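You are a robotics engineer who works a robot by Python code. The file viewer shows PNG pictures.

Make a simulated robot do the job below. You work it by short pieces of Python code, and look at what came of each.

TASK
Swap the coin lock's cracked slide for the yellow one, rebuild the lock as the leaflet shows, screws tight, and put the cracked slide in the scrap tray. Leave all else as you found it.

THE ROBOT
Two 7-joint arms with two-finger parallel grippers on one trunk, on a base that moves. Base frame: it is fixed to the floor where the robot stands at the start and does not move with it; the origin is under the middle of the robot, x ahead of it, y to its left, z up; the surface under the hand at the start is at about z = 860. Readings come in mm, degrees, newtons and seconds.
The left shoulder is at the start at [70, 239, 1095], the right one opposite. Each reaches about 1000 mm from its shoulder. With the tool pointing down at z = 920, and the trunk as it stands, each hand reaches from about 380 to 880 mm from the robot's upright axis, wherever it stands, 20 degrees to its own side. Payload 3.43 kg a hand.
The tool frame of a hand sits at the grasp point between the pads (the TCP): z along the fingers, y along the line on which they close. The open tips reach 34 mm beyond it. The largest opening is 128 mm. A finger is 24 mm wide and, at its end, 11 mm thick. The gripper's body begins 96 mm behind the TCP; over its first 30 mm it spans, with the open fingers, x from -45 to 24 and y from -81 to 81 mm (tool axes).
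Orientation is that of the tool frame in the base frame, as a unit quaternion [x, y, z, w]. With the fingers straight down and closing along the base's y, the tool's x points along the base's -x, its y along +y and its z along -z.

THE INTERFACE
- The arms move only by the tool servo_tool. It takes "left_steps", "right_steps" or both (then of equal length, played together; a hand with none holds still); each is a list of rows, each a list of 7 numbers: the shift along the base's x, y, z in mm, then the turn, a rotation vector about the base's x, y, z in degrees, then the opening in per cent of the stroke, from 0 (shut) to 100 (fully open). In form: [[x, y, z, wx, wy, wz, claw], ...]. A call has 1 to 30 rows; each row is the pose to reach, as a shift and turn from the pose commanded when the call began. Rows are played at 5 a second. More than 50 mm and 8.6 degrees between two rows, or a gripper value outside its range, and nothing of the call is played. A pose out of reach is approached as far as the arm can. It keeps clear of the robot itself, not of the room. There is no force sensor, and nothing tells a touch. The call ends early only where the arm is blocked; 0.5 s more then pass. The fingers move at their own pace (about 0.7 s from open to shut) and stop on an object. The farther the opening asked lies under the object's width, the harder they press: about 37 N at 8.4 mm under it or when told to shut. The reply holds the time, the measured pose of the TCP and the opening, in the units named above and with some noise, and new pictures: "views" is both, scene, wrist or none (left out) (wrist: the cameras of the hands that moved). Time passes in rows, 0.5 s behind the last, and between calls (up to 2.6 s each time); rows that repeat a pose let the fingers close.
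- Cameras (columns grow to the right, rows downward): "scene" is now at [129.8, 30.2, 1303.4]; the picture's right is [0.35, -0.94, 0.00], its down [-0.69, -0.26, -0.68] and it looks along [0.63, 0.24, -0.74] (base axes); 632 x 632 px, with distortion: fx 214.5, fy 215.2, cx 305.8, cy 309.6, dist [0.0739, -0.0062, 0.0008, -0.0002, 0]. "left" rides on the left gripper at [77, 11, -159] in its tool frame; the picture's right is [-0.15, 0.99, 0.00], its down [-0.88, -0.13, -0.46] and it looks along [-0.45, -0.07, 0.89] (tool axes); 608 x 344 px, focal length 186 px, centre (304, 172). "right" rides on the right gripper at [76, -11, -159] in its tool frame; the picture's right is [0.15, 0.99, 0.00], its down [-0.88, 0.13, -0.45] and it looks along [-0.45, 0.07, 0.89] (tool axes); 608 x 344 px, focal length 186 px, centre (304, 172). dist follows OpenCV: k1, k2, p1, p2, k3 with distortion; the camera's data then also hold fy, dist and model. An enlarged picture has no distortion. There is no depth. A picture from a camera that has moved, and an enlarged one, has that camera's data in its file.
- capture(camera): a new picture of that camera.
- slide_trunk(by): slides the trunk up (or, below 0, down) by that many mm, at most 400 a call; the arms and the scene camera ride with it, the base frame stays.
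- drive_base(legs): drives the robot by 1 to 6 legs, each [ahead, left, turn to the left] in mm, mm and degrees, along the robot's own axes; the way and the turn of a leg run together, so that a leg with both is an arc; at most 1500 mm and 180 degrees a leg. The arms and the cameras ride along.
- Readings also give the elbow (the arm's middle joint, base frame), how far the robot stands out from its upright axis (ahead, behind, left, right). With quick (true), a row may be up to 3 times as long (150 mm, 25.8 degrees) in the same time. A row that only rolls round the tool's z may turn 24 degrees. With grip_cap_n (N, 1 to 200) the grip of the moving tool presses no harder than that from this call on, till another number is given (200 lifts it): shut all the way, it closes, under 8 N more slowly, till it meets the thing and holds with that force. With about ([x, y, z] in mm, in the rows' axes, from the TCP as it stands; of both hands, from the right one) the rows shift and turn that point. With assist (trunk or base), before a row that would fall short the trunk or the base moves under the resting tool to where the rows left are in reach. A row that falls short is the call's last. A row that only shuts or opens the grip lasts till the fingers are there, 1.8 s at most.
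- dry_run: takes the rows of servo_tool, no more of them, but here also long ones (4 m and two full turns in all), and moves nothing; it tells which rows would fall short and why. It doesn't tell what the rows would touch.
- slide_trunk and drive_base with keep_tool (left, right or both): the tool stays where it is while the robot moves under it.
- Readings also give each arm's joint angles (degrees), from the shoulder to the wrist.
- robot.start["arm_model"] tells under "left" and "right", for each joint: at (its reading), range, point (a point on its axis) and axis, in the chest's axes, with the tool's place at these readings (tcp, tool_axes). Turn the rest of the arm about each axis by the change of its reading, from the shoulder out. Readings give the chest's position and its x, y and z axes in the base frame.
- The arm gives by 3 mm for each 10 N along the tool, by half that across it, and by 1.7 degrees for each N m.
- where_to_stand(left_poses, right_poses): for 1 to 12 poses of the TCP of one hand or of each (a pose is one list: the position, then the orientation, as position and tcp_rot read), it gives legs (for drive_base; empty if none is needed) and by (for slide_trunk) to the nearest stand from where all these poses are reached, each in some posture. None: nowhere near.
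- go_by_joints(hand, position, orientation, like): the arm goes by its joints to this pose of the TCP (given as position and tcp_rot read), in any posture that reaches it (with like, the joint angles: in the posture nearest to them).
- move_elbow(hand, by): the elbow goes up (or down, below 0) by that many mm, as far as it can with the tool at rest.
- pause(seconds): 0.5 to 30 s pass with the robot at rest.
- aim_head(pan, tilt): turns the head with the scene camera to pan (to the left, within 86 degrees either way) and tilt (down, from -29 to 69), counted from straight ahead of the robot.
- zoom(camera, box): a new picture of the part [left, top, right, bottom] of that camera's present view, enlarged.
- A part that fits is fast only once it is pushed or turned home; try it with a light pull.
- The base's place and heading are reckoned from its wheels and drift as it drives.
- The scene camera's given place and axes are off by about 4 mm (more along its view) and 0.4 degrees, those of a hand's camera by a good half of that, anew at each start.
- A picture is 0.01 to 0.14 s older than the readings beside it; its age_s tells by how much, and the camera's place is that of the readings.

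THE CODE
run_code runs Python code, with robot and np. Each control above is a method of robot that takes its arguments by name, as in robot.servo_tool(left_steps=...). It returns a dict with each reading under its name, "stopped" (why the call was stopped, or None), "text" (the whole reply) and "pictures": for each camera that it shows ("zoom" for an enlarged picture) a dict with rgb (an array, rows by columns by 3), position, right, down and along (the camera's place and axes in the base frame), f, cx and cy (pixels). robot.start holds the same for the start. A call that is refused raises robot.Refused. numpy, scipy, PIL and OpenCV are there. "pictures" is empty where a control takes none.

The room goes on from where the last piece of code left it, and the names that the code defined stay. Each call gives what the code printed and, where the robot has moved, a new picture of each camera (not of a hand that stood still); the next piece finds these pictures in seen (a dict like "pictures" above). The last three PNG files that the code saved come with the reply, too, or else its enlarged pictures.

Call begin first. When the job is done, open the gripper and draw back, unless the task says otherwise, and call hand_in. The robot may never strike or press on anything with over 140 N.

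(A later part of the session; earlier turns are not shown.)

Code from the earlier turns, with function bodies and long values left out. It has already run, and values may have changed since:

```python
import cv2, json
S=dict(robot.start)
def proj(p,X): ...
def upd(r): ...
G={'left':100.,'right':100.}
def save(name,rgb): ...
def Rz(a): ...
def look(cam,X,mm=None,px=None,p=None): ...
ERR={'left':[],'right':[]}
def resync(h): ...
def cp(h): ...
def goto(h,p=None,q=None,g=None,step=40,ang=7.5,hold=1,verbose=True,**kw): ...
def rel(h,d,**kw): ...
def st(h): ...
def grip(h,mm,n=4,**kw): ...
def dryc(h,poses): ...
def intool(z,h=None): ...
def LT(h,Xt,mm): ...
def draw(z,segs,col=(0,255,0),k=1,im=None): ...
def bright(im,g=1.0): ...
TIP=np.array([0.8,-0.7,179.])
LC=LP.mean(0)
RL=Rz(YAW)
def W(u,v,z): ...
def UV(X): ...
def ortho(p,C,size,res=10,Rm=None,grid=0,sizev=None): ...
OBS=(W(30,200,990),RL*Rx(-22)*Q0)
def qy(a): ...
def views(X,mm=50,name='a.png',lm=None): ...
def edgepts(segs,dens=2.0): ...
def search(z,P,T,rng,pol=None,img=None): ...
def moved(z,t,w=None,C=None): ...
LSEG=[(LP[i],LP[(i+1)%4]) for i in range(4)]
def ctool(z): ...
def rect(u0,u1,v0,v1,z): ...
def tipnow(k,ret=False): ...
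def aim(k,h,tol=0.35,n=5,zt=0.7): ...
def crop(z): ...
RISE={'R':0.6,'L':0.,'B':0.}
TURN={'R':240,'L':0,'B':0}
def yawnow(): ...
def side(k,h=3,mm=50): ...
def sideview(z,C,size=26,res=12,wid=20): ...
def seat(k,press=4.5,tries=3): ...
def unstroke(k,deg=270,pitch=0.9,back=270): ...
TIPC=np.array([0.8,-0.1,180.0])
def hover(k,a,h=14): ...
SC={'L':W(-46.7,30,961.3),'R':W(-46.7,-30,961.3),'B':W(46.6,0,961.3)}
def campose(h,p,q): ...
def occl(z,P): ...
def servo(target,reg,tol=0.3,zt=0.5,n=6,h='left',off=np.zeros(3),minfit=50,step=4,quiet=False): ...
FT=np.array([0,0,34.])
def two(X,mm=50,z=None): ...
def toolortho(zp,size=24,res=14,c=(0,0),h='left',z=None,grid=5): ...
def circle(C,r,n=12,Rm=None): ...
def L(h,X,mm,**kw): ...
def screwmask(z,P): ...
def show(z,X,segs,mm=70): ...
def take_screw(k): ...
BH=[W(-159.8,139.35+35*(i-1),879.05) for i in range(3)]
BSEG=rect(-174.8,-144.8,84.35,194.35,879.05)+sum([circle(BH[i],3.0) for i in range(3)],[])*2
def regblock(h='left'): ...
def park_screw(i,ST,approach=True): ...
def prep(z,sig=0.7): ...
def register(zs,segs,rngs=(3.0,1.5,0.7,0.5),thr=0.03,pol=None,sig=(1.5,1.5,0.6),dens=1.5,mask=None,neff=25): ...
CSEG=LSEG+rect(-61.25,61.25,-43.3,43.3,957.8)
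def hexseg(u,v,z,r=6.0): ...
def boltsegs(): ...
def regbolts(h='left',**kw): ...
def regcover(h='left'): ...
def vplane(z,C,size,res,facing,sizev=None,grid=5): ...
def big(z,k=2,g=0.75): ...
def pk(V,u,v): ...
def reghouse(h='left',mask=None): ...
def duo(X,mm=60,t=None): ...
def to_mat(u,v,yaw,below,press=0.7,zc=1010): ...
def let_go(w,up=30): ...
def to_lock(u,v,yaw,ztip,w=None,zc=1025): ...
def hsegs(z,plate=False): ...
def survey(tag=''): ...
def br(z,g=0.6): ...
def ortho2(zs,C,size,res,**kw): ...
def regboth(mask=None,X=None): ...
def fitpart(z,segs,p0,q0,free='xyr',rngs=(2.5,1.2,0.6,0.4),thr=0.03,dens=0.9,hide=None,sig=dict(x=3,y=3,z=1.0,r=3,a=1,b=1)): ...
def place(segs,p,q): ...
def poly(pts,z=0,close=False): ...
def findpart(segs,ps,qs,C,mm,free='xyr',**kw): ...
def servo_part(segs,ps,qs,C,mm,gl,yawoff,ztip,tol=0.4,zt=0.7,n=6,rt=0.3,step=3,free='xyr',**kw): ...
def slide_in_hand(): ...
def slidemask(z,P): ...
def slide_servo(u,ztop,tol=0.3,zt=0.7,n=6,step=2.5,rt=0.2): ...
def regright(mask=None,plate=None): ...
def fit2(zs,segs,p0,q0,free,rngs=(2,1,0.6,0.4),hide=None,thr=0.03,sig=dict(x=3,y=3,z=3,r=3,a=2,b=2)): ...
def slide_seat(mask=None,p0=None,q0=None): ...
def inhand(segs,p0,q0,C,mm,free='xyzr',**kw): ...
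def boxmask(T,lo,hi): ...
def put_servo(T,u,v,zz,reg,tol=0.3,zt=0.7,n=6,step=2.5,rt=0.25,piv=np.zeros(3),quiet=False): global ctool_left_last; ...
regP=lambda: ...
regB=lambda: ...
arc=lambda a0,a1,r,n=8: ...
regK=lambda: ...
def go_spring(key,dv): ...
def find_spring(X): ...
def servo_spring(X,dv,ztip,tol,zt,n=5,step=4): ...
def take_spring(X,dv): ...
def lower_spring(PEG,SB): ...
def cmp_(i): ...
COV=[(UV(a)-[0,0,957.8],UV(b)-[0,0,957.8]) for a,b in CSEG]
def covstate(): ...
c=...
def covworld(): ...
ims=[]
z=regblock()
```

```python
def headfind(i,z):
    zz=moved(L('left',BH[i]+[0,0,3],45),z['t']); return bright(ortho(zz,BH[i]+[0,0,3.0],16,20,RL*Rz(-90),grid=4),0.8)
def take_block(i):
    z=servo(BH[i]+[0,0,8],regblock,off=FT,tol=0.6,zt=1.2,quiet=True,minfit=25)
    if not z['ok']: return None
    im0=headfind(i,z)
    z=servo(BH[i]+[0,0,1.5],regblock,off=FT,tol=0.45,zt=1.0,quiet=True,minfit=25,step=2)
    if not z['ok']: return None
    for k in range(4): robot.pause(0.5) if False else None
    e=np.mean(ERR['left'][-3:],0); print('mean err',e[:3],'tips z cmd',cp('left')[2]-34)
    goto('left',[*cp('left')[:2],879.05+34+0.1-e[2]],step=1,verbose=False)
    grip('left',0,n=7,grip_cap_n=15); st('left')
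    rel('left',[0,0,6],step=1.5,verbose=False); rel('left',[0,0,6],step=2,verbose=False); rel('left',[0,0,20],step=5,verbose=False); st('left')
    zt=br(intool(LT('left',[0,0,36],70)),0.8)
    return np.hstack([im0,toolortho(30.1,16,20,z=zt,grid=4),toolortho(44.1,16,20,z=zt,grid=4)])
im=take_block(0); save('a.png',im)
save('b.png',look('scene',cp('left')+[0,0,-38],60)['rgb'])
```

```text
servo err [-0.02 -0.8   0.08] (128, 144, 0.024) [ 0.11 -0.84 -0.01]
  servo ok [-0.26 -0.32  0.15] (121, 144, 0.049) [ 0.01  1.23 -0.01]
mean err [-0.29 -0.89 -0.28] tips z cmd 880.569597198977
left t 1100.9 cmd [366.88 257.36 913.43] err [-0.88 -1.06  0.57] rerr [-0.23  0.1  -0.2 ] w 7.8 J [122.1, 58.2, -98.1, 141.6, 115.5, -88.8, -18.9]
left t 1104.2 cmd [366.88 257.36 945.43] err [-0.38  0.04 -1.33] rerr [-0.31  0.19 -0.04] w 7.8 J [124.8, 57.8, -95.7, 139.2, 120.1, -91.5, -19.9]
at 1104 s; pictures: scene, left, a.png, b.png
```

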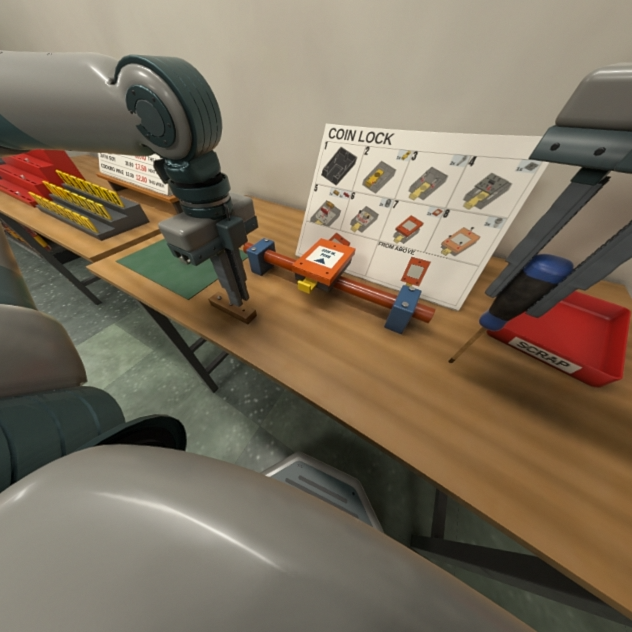

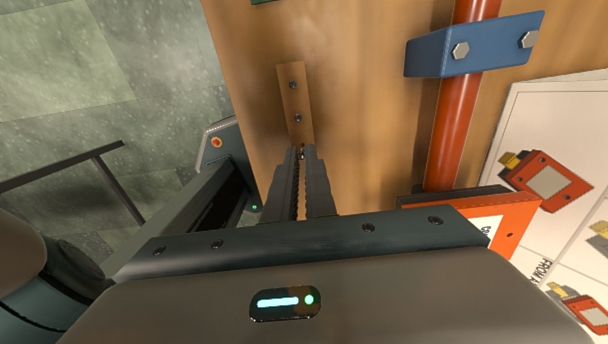

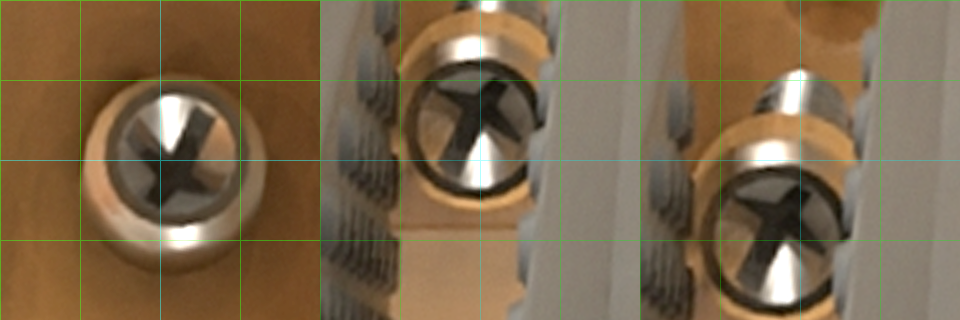

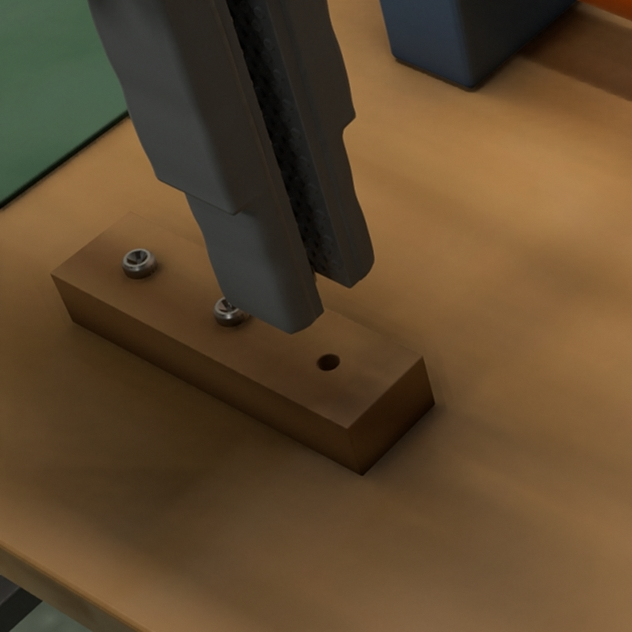

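```python
def screw_over(k,ST,h=8):
    goto('left',[*cp('left')[:2],1045],verbose=False)
    goto('left',[*SC[k][:2],1045],qy(-90),verbose=False)
    goto('left',[*SC[k][:2],957.8+ST[2]+h+6],step=15,verbose=False)
    return servo([*SC[k][:2],957.8+h],lambda:register(L('left',LC,230),CSEG,sig=(1.5,1.5,0.6),mask=screwmask),off=ST,tol=0.5,zt=1.0,quiet=True)
def screwviews(k,z,ST):
    p,q=ctool(z); tip=p+q.apply(ST)
    zl=br(moved(L('left',tip,45),z['t']),0.8)
    zo=register(L('right',LC,230),LSEG); zr=br(moved(L('right',tip,45),zo['t']),0.8)
    zs=register(look('scene',LC,200),CSEG,sig=(5,5,3),rngs=(8,4,2,1,0.6)); zs2=br(moved(look('scene',tip,50),zs['t']),0.8); print('fits',zo['fit'],zo['t'],zs['fit'],zs['t'])
    segs=circle(tip,2.4)+circle([*SC[k][:2],957.8],3.0)+[(tip,p+q.apply(ST-[0,0,14]))]
    row=[]
    for zz in (zl,zr,zs2):
        c=proj(zz,tip); sc=zz['f']/((tip-zz['position'])@zz['along']); k_=14/sc
        im=draw(zz,segs,k=k_); raw=cv2.resize(zz['rgb'],None,fx=k_,fy=k_,interpolation=cv2.INTER_CUBIC)
        cx,cy=(c*k_).astype(int); f=lambda a:np.pad(a,((300,300),(300,300),(0,0)))[cy+300-180:cy+300+180,cx+300-180:cx+300+180]
        row.append(np.vstack([f(raw),f(im)]))
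    return np.hstack(row)
ST=np.array([1.8,0.05,44.1])
z=screw_over('R',ST)
save('a.png',screwviews('R',z,ST))
```

```text
servo ok [-0.02  0.16 -0.15] (326, 393, 0.081) [ 0.22 -0.65 -0.34]
fits (160, 160, 0.013) [-0.51  0.54 -0.14] (155, 436, 0.067) [ 29.6    5.91 -22.89]
at 1110 s; pictures: scene, left, a.png
```

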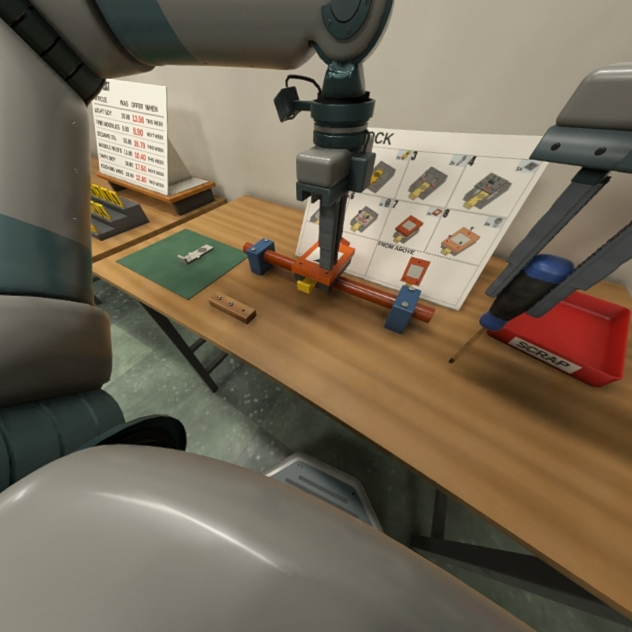

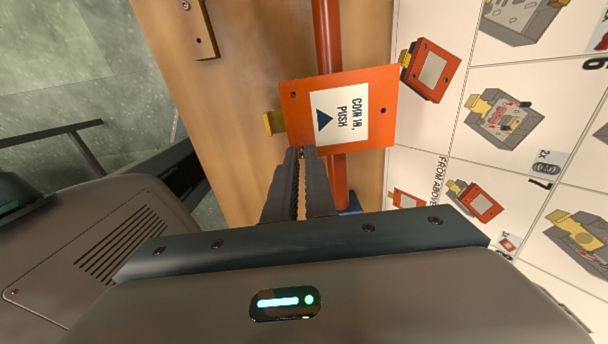

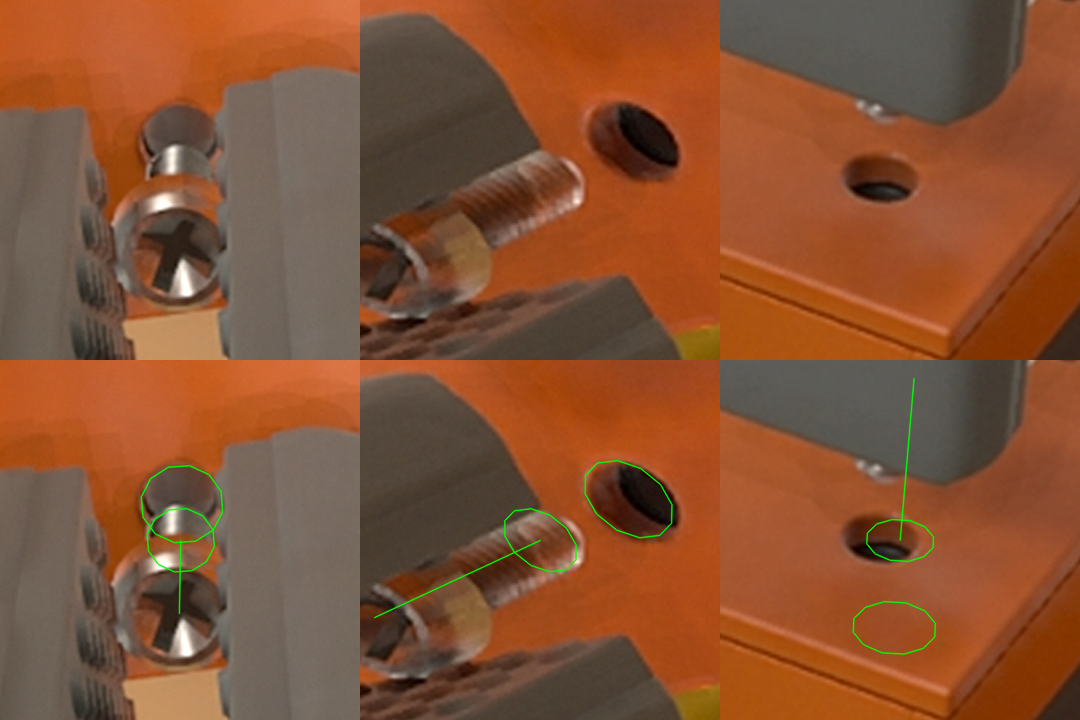

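```python
regcs=lambda:register(L('left',LC,230),CSEG,sig=(1.5,1.5,0.6),mask=screwmask)
def screwviews(k,z,ST):
    p,q=ctool(z); tip=p+q.apply(ST)
    zl=br(moved(L('left',tip,45),z['t']),0.8)
    zo=register(L('right',LC,230),LSEG); zr=br(moved(L('right',tip,45),zo['t']),0.8)
    segs=circle(tip,2.4)+circle([*SC[k][:2],957.8],3.0)+[(tip,p+q.apply(ST-[0,0,14]))]
    row=[]
    for zz in (zl,zr):
        c=proj(zz,tip+[0,0,4]); sc=zz['f']/((tip-zz['position'])@zz['along']); k_=14/sc
        im=draw(zz,segs,k=k_); raw=cv2.resize(zz['rgb'],None,fx=k_,fy=k_,interpolation=cv2.INTER_CUBIC)
        cx,cy=(c*k_).astype(int); f=lambda a:np.pad(a,((300,300),(300,300),(0,0)))[cy+300-160:cy+300+160,cx+300-160:cx+300+160]
        row.append(np.hstack([f(raw),f(im)]))
    return np.hstack(row)
def screw_in(k,ST):
    H=np.array([*SC[k][:2],957.8])
    z=servo(H+[0,0,1.8],regcs,off=ST,tol=0.3,zt=0.7,quiet=True,n=8,step=2.5)
    i0=screwviews(k,z,ST)
    if not z['ok'] or np.linalg.norm(z['e'][:2])>0.6: print('not aligned'); return i0
    rel('left',[0,0,-3.8],step=1.3,verbose=False)
    z=regcs(); p,q=ctool(z); X=p+q.apply(ST); print(UV(X)-UV(H))
    e=H-X; rel('left',[e[0]*.6,e[1]*.6,954.3-X[2]],step=1.2,verbose=False)
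    z=regcs(); p,q=ctool(z); X=p+q.apply(ST); print(UV(X)-UV(H))
    e=H-X; rel('left',[e[0]*.6,e[1]*.6,951.2-X[2]],step=1.0,verbose=False)
    z=regcs(); p,q=ctool(z); X=p+q.apply(ST); print(UV(X)-UV(H)); st('left')
    return np.vstack([i0,screwviews(k,z,ST)])
save('a.png',screw_in('R',ST))
```

```text
servo ok [-0.27  0.1  -0.1 ] (327, 390, 0.066) [ 0.04 -0.84 -0.72]
[-0.38  0.04 -1.82]
[ 0.16 -0.27 -2.37]
[-0.1  -0.   -7.24]
left t 1116.2 cmd [453.54 103.28 995.39] err [-1.94 -0.78 -1.19] rerr [-0.38  0.28 -0.04] w 7.8 J [125.1, 31.5, -96.2, 117.5, 122.2, -87.4, -17.1]
at 1116 s; pictures: scene, left, a.png
```

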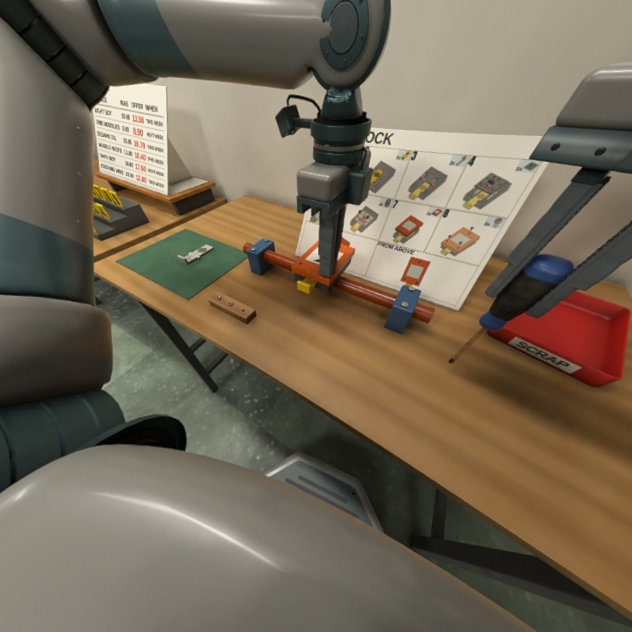

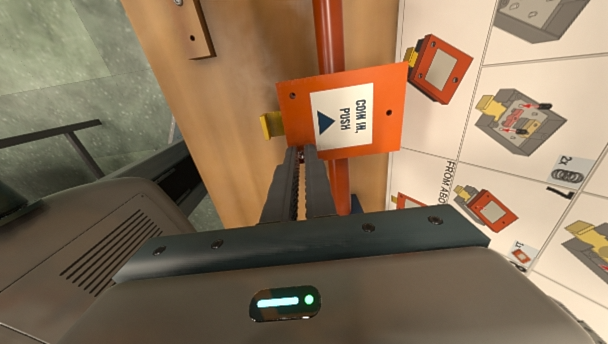

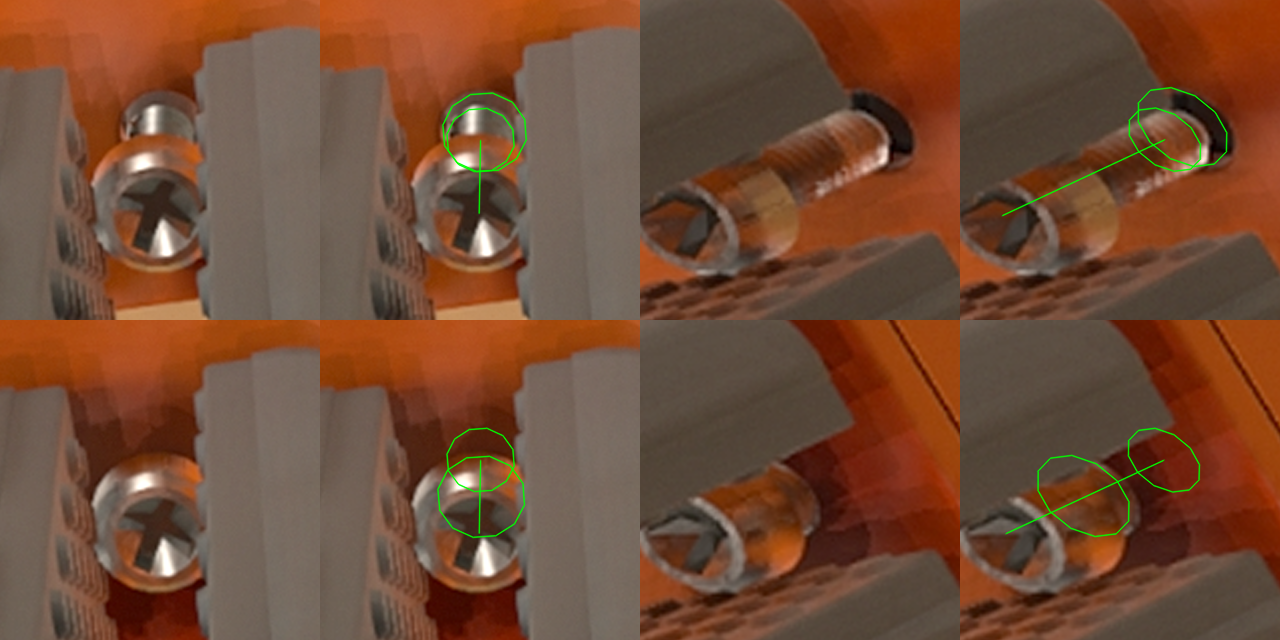

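```python
def screw_release(k):
    let_go(16,up=22)
    z=regcs(); zl=br(moved(L('left',SC[k]+[0,0,3],45),z['t']),0.8)
    zo=register(L('right',LC,230),LSEG); zr=br(moved(L('right',SC[k]+[0,0,3],45),zo['t']),0.8)
    return np.hstack([ortho(zl,SC[k]+[0,0,3.3],16,20,grid=4),sideview(zr,SC[k]+[0,0,1],16,20,16),cv2.resize(look('scene',SC[k],50)['rgb'],(320,320))])
save('a.png',screw_release('R'))
```

```text
at 1120 s; pictures: scene, left, a.png
```

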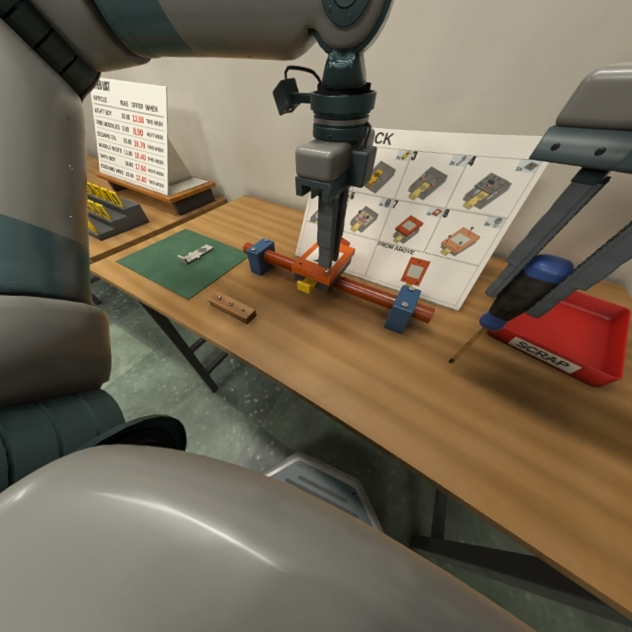

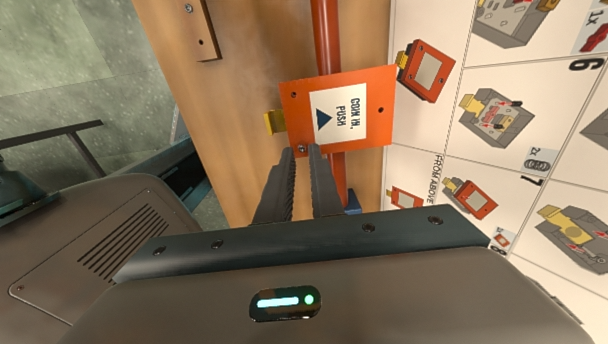

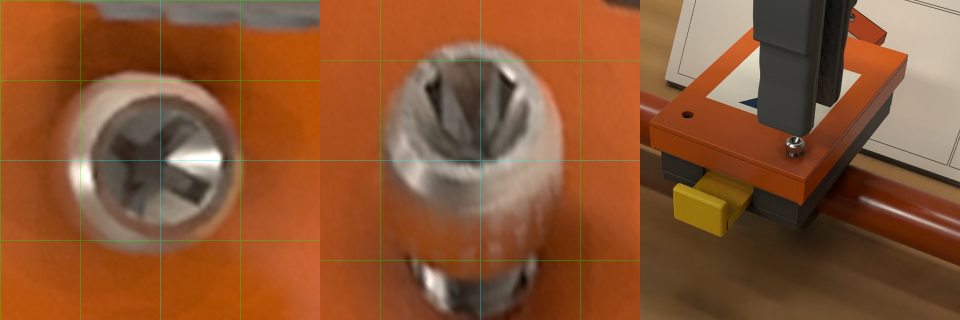

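```python
def go_block(i):
    goto('left',[*cp('left')[:2],1045],g=20/1.28,verbose=False)
    goto('left',BH[i]+[0,0,34+130],qy(-90),verbose=False)
    goto('left',BH[i]+[0,0,34+24],verbose=False)
go_block(1)
im=take_block(1); save('a.png',im)
```

```text
servo ok [ 0.4  -0.17  0.72] (124, 142, 0.03) [0.54 0.06 0.  ]
  servo ok [-0.15 -0.17  0.47] (121, 138, 0.047) [ 0.19 -0.25 -0.01]
mean err [-0.38 -1.62  0.3 ] tips z cmd 880.2295655879411
left t 1131.0 cmd [373.52 292.89 912.85] err [-1.82 -1.49  0.25] rerr [ 0.   0.  -0.2] w 8.1 J [121.6, 63.9, -98.3, 140.2, 114.0, -92.4, -25.1]
left t 1134.2 cmd [373.52 292.89 944.85] err [-2.12 -0.99 -0.95] rerr [-0.18 -0.15 -0.04] w 8.0 J [124.1, 63.3, -95.9, 138.0, 118.3, -95.0, -25.6]
at 1134 s; pictures: scene, left, a.png
```

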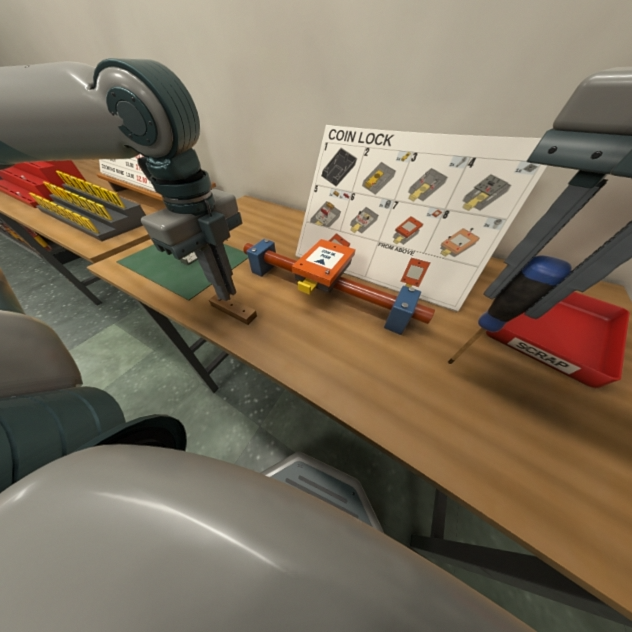

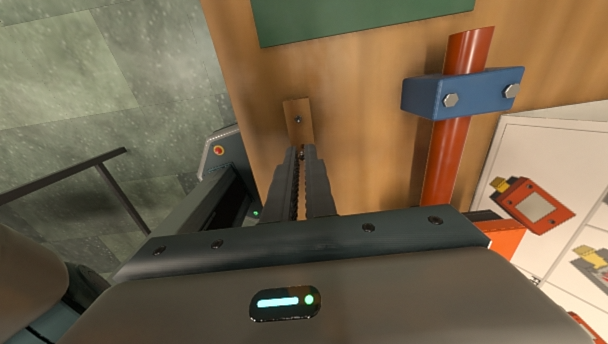

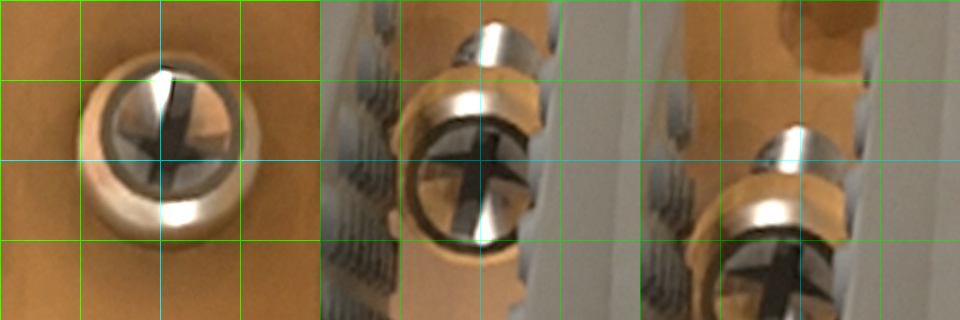

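```python
ST=np.array([-0.9,0.1,44.1])
z=screw_over('L',ST)
i0=screwviews('L',z,ST)
save('a.png',np.vstack([i0,screw_in('L',ST)]))
```

```text
servo err [0.56 0.27 0.37] (225, 278, 0.073) [ 0.28 -0.74  0.22]
  servo err [0.06 0.71 0.02] (202, 275, 0.133) [ 0.1  -1.17 -0.61]
not aligned
at 1145 s; pictures: scene, left, a.png
```

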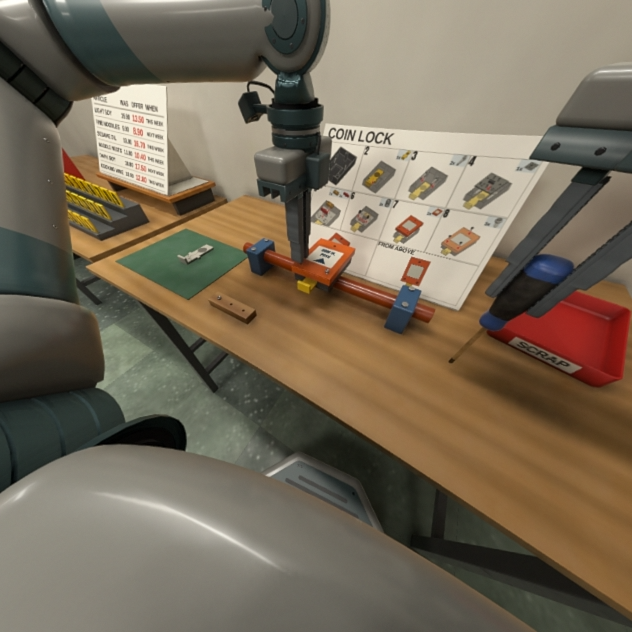

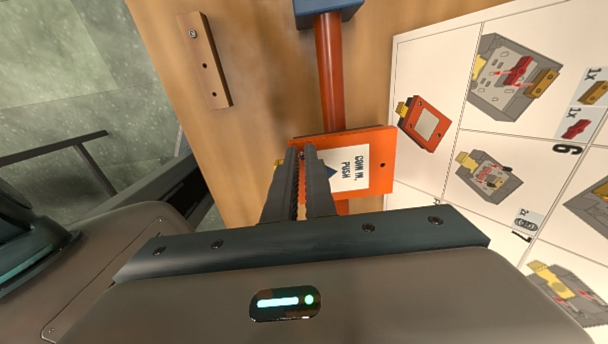

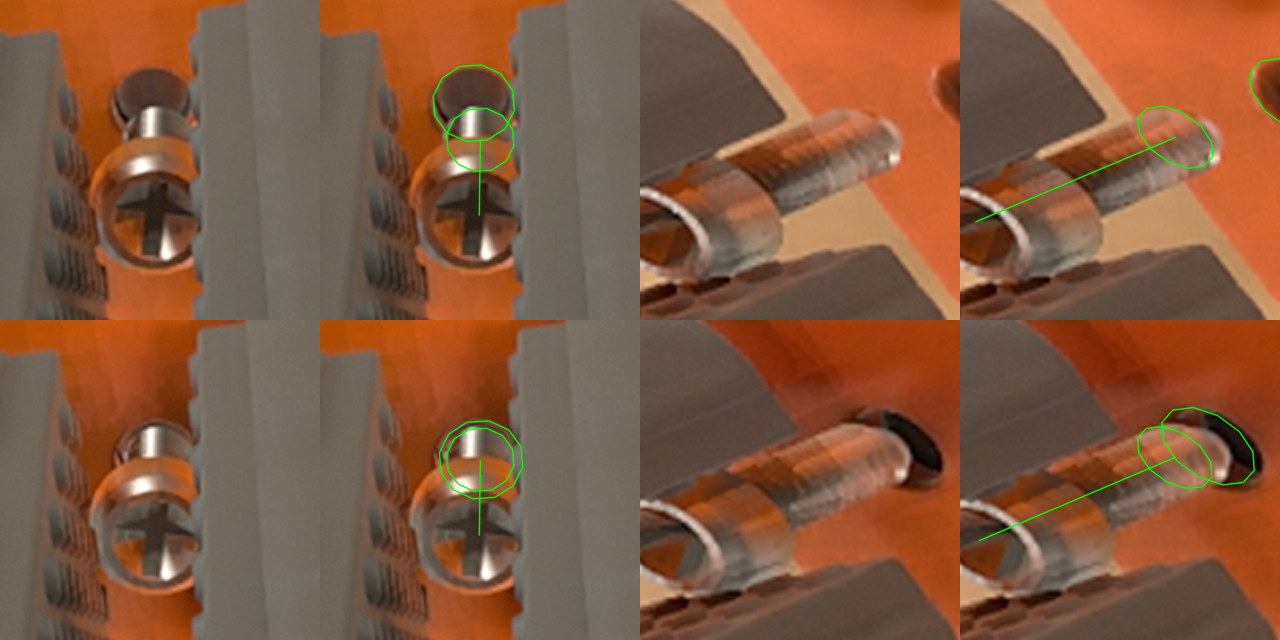

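```python
save('a.png',screw_in('L',ST))
```

```text
servo err [-0.33 -0.08 -0.37] (228, 281, 0.112) [ 0.26 -0.12 -0.73]
[ 0.21 -0.63 -1.98]
[-0.79 -0.34 -3.34]
[ 0.08 -0.14 -6.95]
left t 1151.4 cmd [464.67 164.81 995.5 ] err [-1.47 -0.31 -0.3 ] rerr [-0.09 -0.07 -0.04] w 8.1 J [123.9, 39.5, -95.6, 118.5, 120.3, -91.8, -22.6]
at 1151 s; pictures: scene, left, a.png
```

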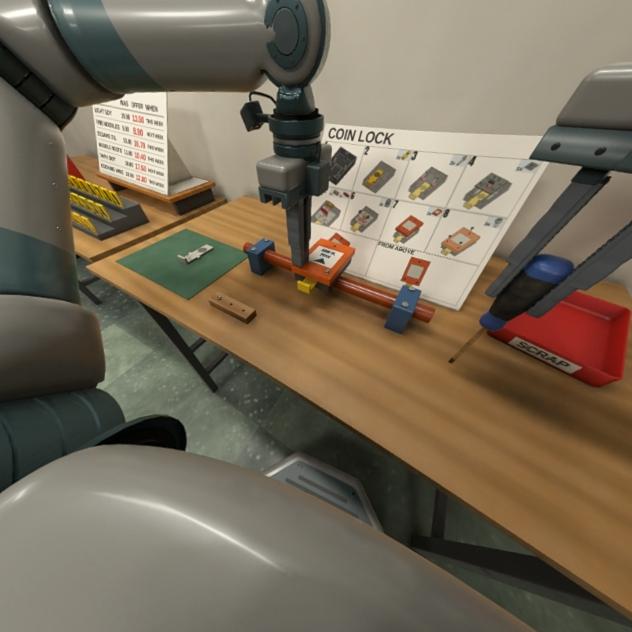

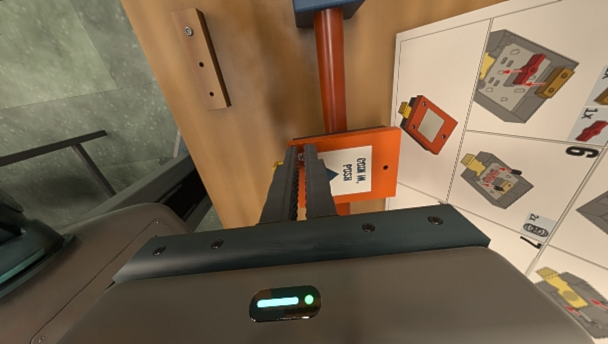

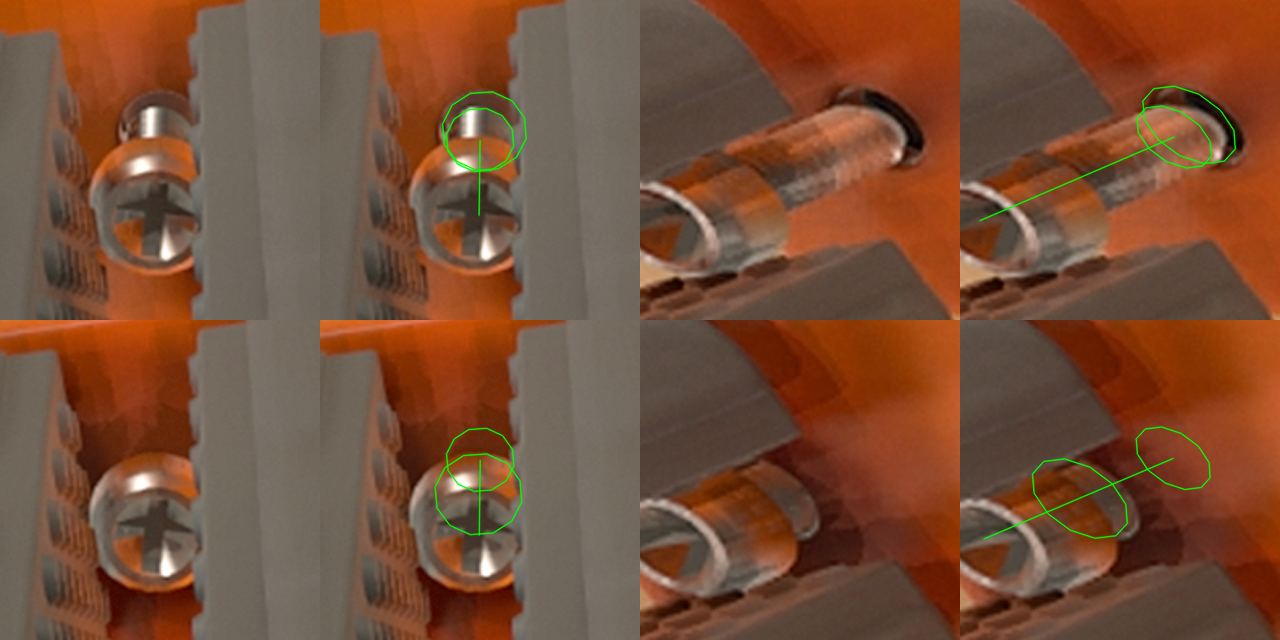

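```python
save('a.png',screw_release('L'))
go_block(2)
im=take_block(2); save('b.png',im)
```

```text
servo ok [-0.47 -0.29  0.69] (48, 50, 0.017) [ 0.39 -0.77 -0.  ]
  servo ok [ 0.21 -0.09  0.99] (44, 44, 0.024) [-0.03 -0.5  -0.  ]
mean err [-0.66 -0.33 -0.63] tips z cmd 881.167570598826
left t 1166.5 cmd [380.02 326.68 913.78] err [-1.12 -1.48  0.12] rerr [ 0.16 -0.02 -0.2 ] w 8.0 J [121.8, 68.7, -98.8, 137.8, 113.1, -95.6, -31.5]
left t 1170.4 cmd [380.02 326.68 945.78] err [-0.62 -0.58 -0.18] rerr [-0.16  0.02 -0.2 ] w 8.0 J [124.3, 67.7, -96.2, 135.4, 117.4, -98.5, -31.8]
at 1170 s; pictures: scene, left, a.png, b.png
```

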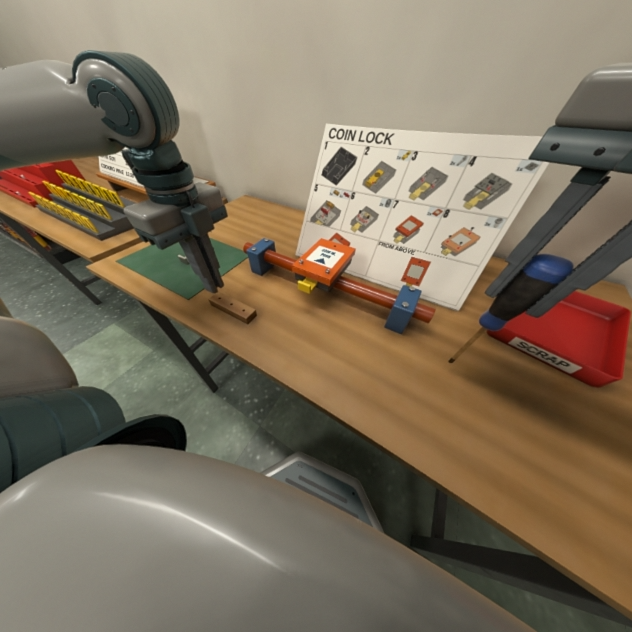

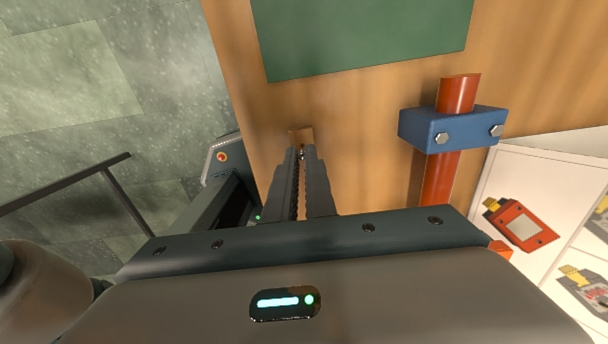

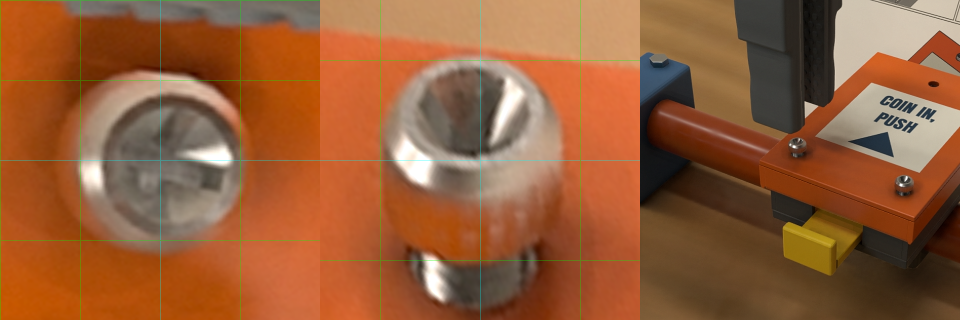

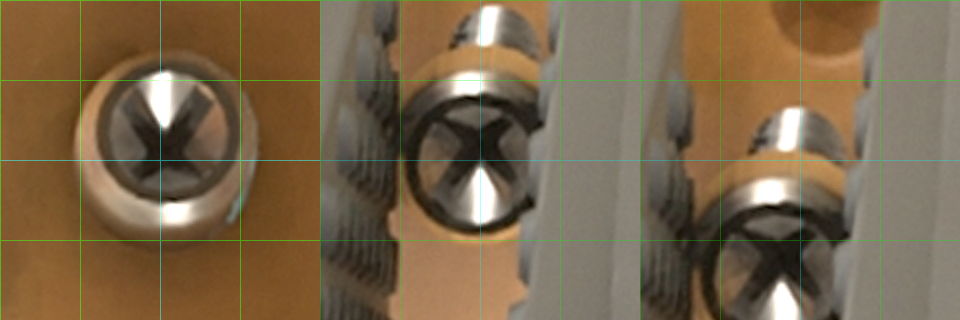

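```python
ST=np.array([0.0,0.15,44.2])
z=screw_over('B',ST)
i0=screwviews('B',z,ST)
save('a.png',np.vstack([i0,screw_in('B',ST)]))
```

```text
servo ok [ 0.03 -0.18  0.97] (292, 297, 0.054) [-0.46 -0.84 -1.09]
  servo ok [ 0.29 -0.05  0.33] (291, 297, 0.051) [-0.72 -0.06 -0.85]
[-0.34 -0.71 -1.57]
[ 0.22  0.17 -3.78]
[ 0.12 -0.2  -6.15]
left t 1181.9 cmd [550.98 116.1  996.9 ] err [-1.08 -0.7  -0.6 ] rerr [-0.07  0.09 -0.2 ] w 8.0 J [120.0, 29.7, -97.0, 101.5, 116.8, -92.8, -29.9]
at 1182 s; pictures: scene, left, a.png
```

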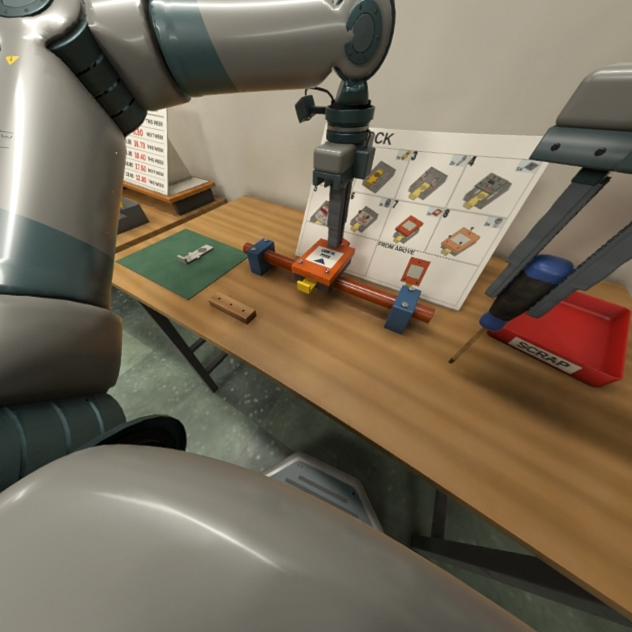

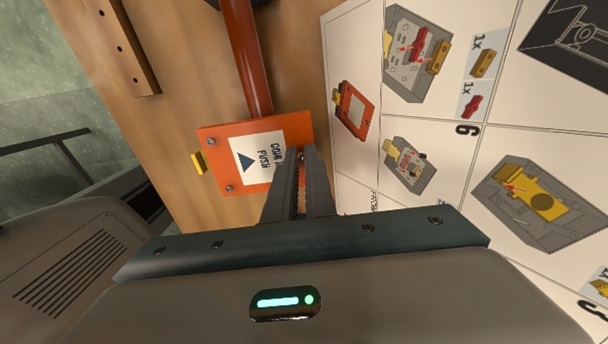

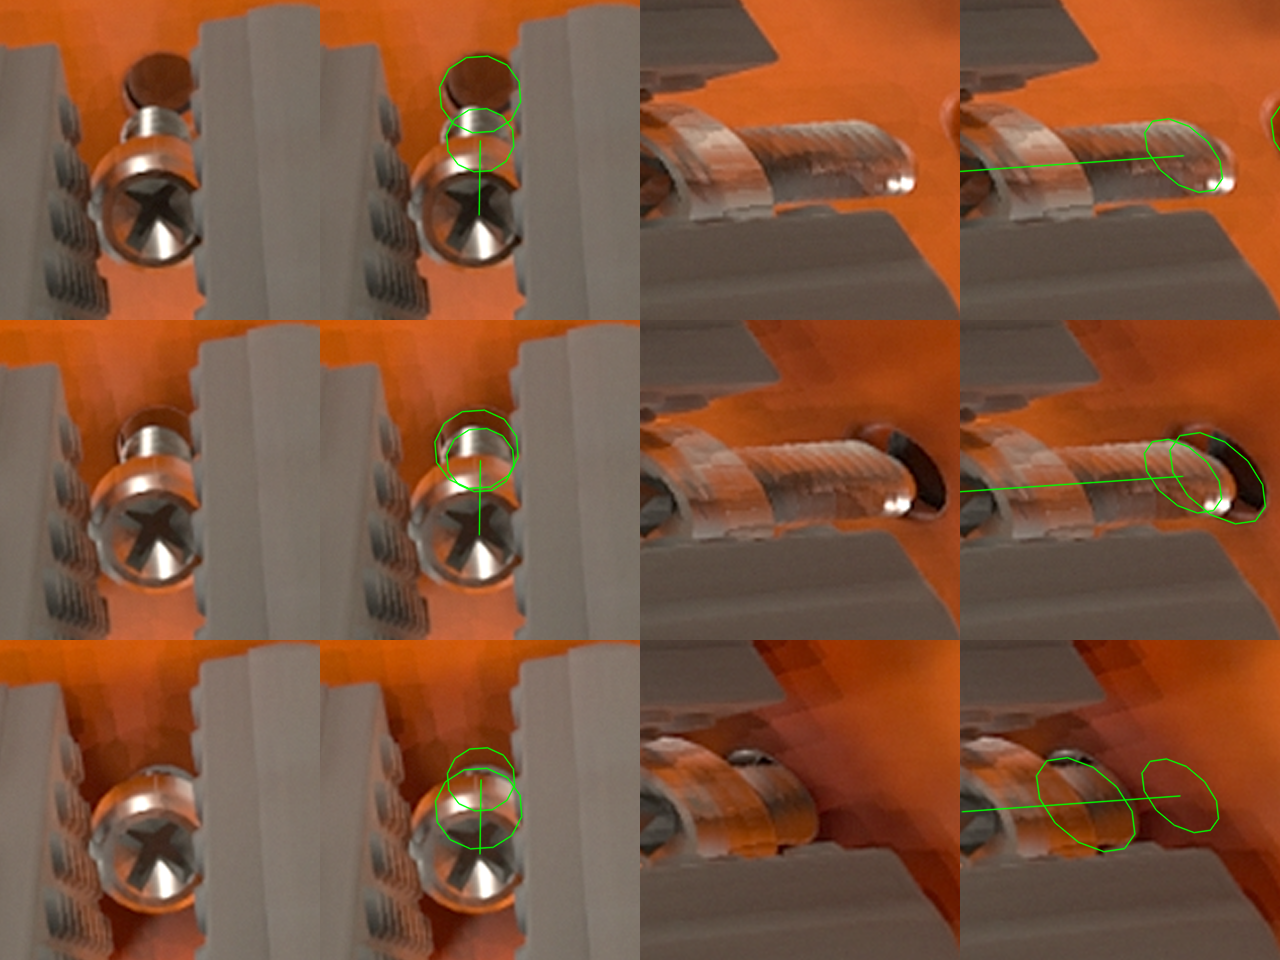

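```python
rel('left',[0,0,-0.5],step=1,verbose=False)
save('a.png',screw_release('B'))
goto('left',[*cp('left')[:2],1030],verbose=False)
ims=[]
def topview(k,h):
    # camera is 77 mm toward +v and 11 mm toward +u of the TCP at yaw -90
    z=regcover(); zl=br(moved(L('left',SC[k]+[0,0,h],30),z['t']),0.8); print(k,'cam',UV(zl['position'])-UV(SC[k]),z['fit'])
    return ortho(zl,SC[k]+[0,0,h],12,34,grid=0)
for k in 'BLR':
    u,v,_=UV(SC[k])
    goto('left',W(u-11,v-77,1012),qy(-90),step=25,verbose=False)
    ims.append(topview(k,2.6))
save('b.png',np.hstack(ims))
```

```text
B cam [ -0.26  -2.26 206.38] (389, 431, 0.063)
L cam [  1.06  -2.5  206.29] (405, 425, 0.068)
R cam [  1.45  -2.9  206.79] (262, 274, 0.057)
at 1190 s; pictures: scene, left, a.png, b.png
```

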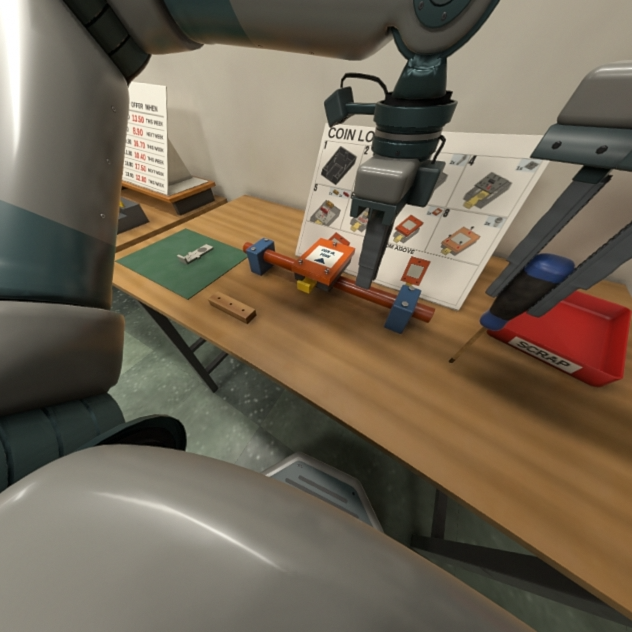

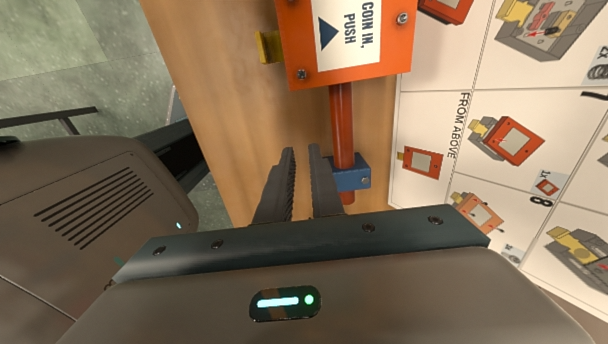

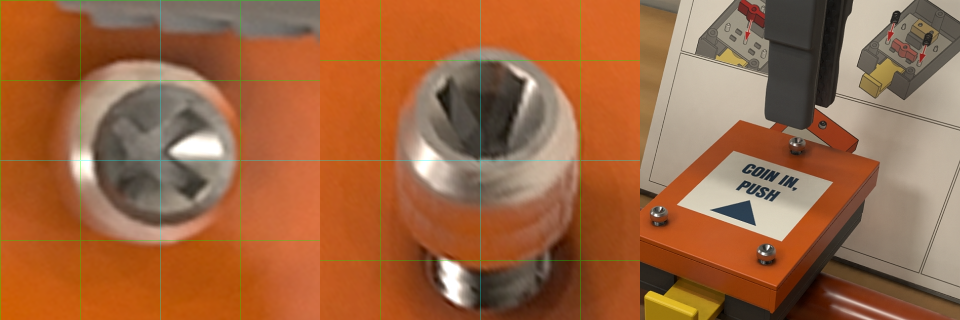

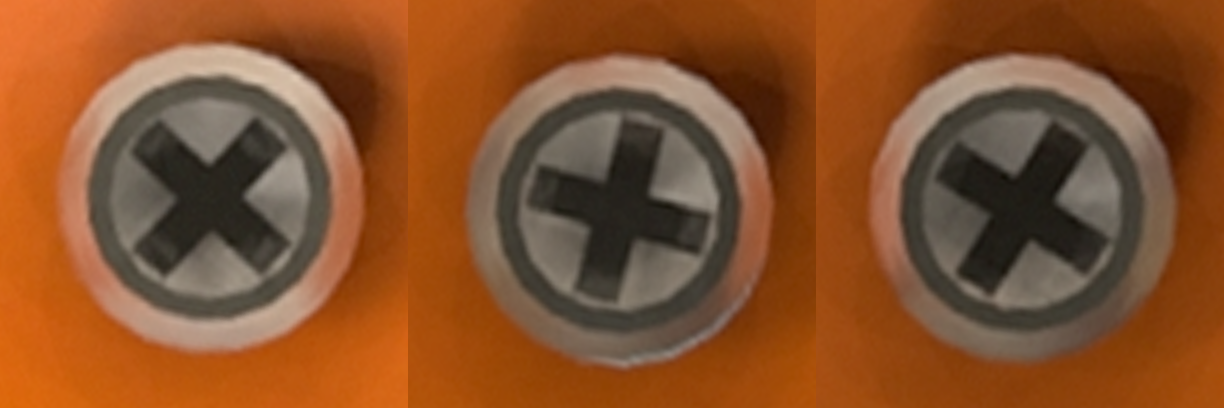

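```python
CROSS={'B':-41.4,'L':-15.0,'R':-31.0}
print(OBS[0],UV(OBS[0]),(OBS[1]*qy(0).inv()).as_rotvec(degrees=True)); print('TIP',TIP,TIPC,G)
for j in robot.start['arm_model']['right']['joints'] if 'joints' in robot.start['arm_model']['right'] else robot.start['arm_model']['right']: print(j if not isinstance(j,dict) else j.get('range'))
print({k:v for k,v in S.items() if 'chest' in k or 'elbow' in k})
goto('left',[*cp('left')[:2],1050],verbose=False)
goto('left',W(-60,120,1060),qy(-90),step=30)
print(dryc('left',[OBS]))
```

```text
[570.86 315.29 990.  ] [ 30. 200. 990.] [-21.62   4.07   0.  ]
TIP [  0.8  -0.7 179. ] [  0.8  -0.1 180. ] {'left': 12.5, 'right': 0.0}
at
range
point
axis
slides
tcp
tool_axes
{'left_elbow': [401.7, 365.5, 1255.4], 'right_elbow': [259.0, -451.0, 1334.3], 'chest position': [3.8, -0.1, 1010.6], 'chest axes': [[1.0, 0.0001, -0.0034], [-0.0001, 1.0, 0.0003], [0.0034, -0.0003, 1.0]]}
left t 1193.5 cmd [ 467.6   253.34 1060.  ] err [-0.2   1.46 -0.8 ] rerr [-0.09 -0.07 -0.2 ] w 16.0 J [128.1, 48.9, -92.8, 112.4, 123.5, -103.7, -33.8]
every row is in reach
at 1193 s; pictures: scene, left
```

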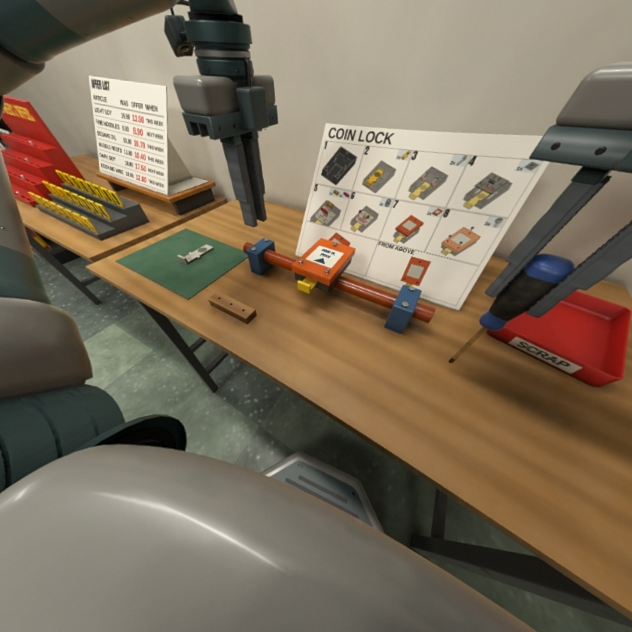

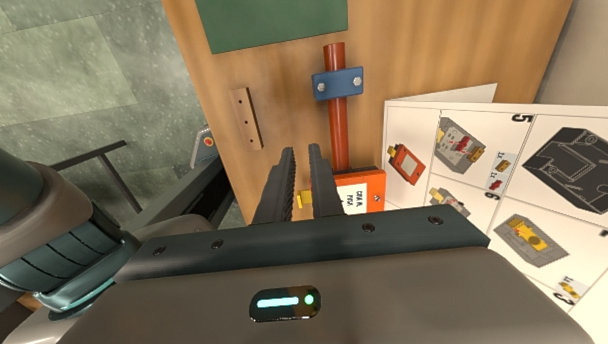

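```python
print(robot.start['arm_model']['right']['range'], robot.start['chest position'])
rel('right',[0,0,40],step=15)
r=upd(robot.slide_trunk(by=78,keep_tool='both')); print(r['text'][:300])
resync('left'); resync('right')
st('left'); st('right'); print(S['chest position'])
goto('left',W(0,200,1060),qy(0),step=30)
goto('left',OBS[0],OBS[1],step=20)
ims=[sideview(br(side(k),0.8),SC[k]+[0,0,1],16,22,16) for k in 'LRB']
save('a.png',np.hstack(ims))
```

```text
[[-66.0, 170.0], [-23.0, 147.0], [-147.0, 147.0], [2.0, 144.0], [-164.0, 164.0], [-115.0, 115.0], [-172.0, 172.0]] [3.7, 1.9, 1094.0]
right t 1194.5 cmd [ 383.71 -137.89 1102.  ] err [-0.31  2.59  1.  ] rerr [0.28 0.16 0.04] w 28.5 J [153.2, 33.4, -111.8, 116.9, -37.1, 85.1, 101.3]
time_s: 1196.1
left_position: [466.0, 254.8, 1058.4]
left_tcp_rot: [0.771, 0.637, 0.001, 0.0]
left_width: 16.0
left_joint angles: [122.4, 51.5, -95.9, 120.2, 117.0, -96.7, -31.6]
left_elbow: [318.8, 554.0, 1244.2]
right_position: [385.9, -136.2, 1101.2]
right_tcp_rot: [0.964, -0.264, -0.002, -0.002]
left t 1196.1 cmd [ 466.   254.8 1058.4] err [0. 0. 0.] rerr [0. 0. 0.] w 16.0 J [122.4, 51.5, -95.9, 120.2, 117.0, -96.7, -31.6]
right t 1196.1 cmd [ 385.9 -136.2 1101.2] err [0. 0. 0.] rerr [0. 0. 0.] w 28.5 J [149.4, 33.5, -115.6, 126.2, -43.5, 74.9, 105.5]
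[4.1, 0.6, 1087.4]
left t 1199.4 cmd [ 541.38  320.85 1060.  ] err [ 0.52 -1.05  0.2 ] rerr [ 0.09 -0.24  0.  ] w 16.0 J [127.7, 52.2, -109.1, 105.8, 114.4, -95.0, 40.3]
left t 1201.7 cmd [570.86 315.29 990.  ] err [-0.16 -1.59 -1.7 ] rerr [ 0.12 -0.07  0.16] w 16.0 J [115.1, 58.2, -106.8, 99.2, 122.6, -82.0, 28.0]
at 1202 s; pictures: scene, right, left, a.png
```

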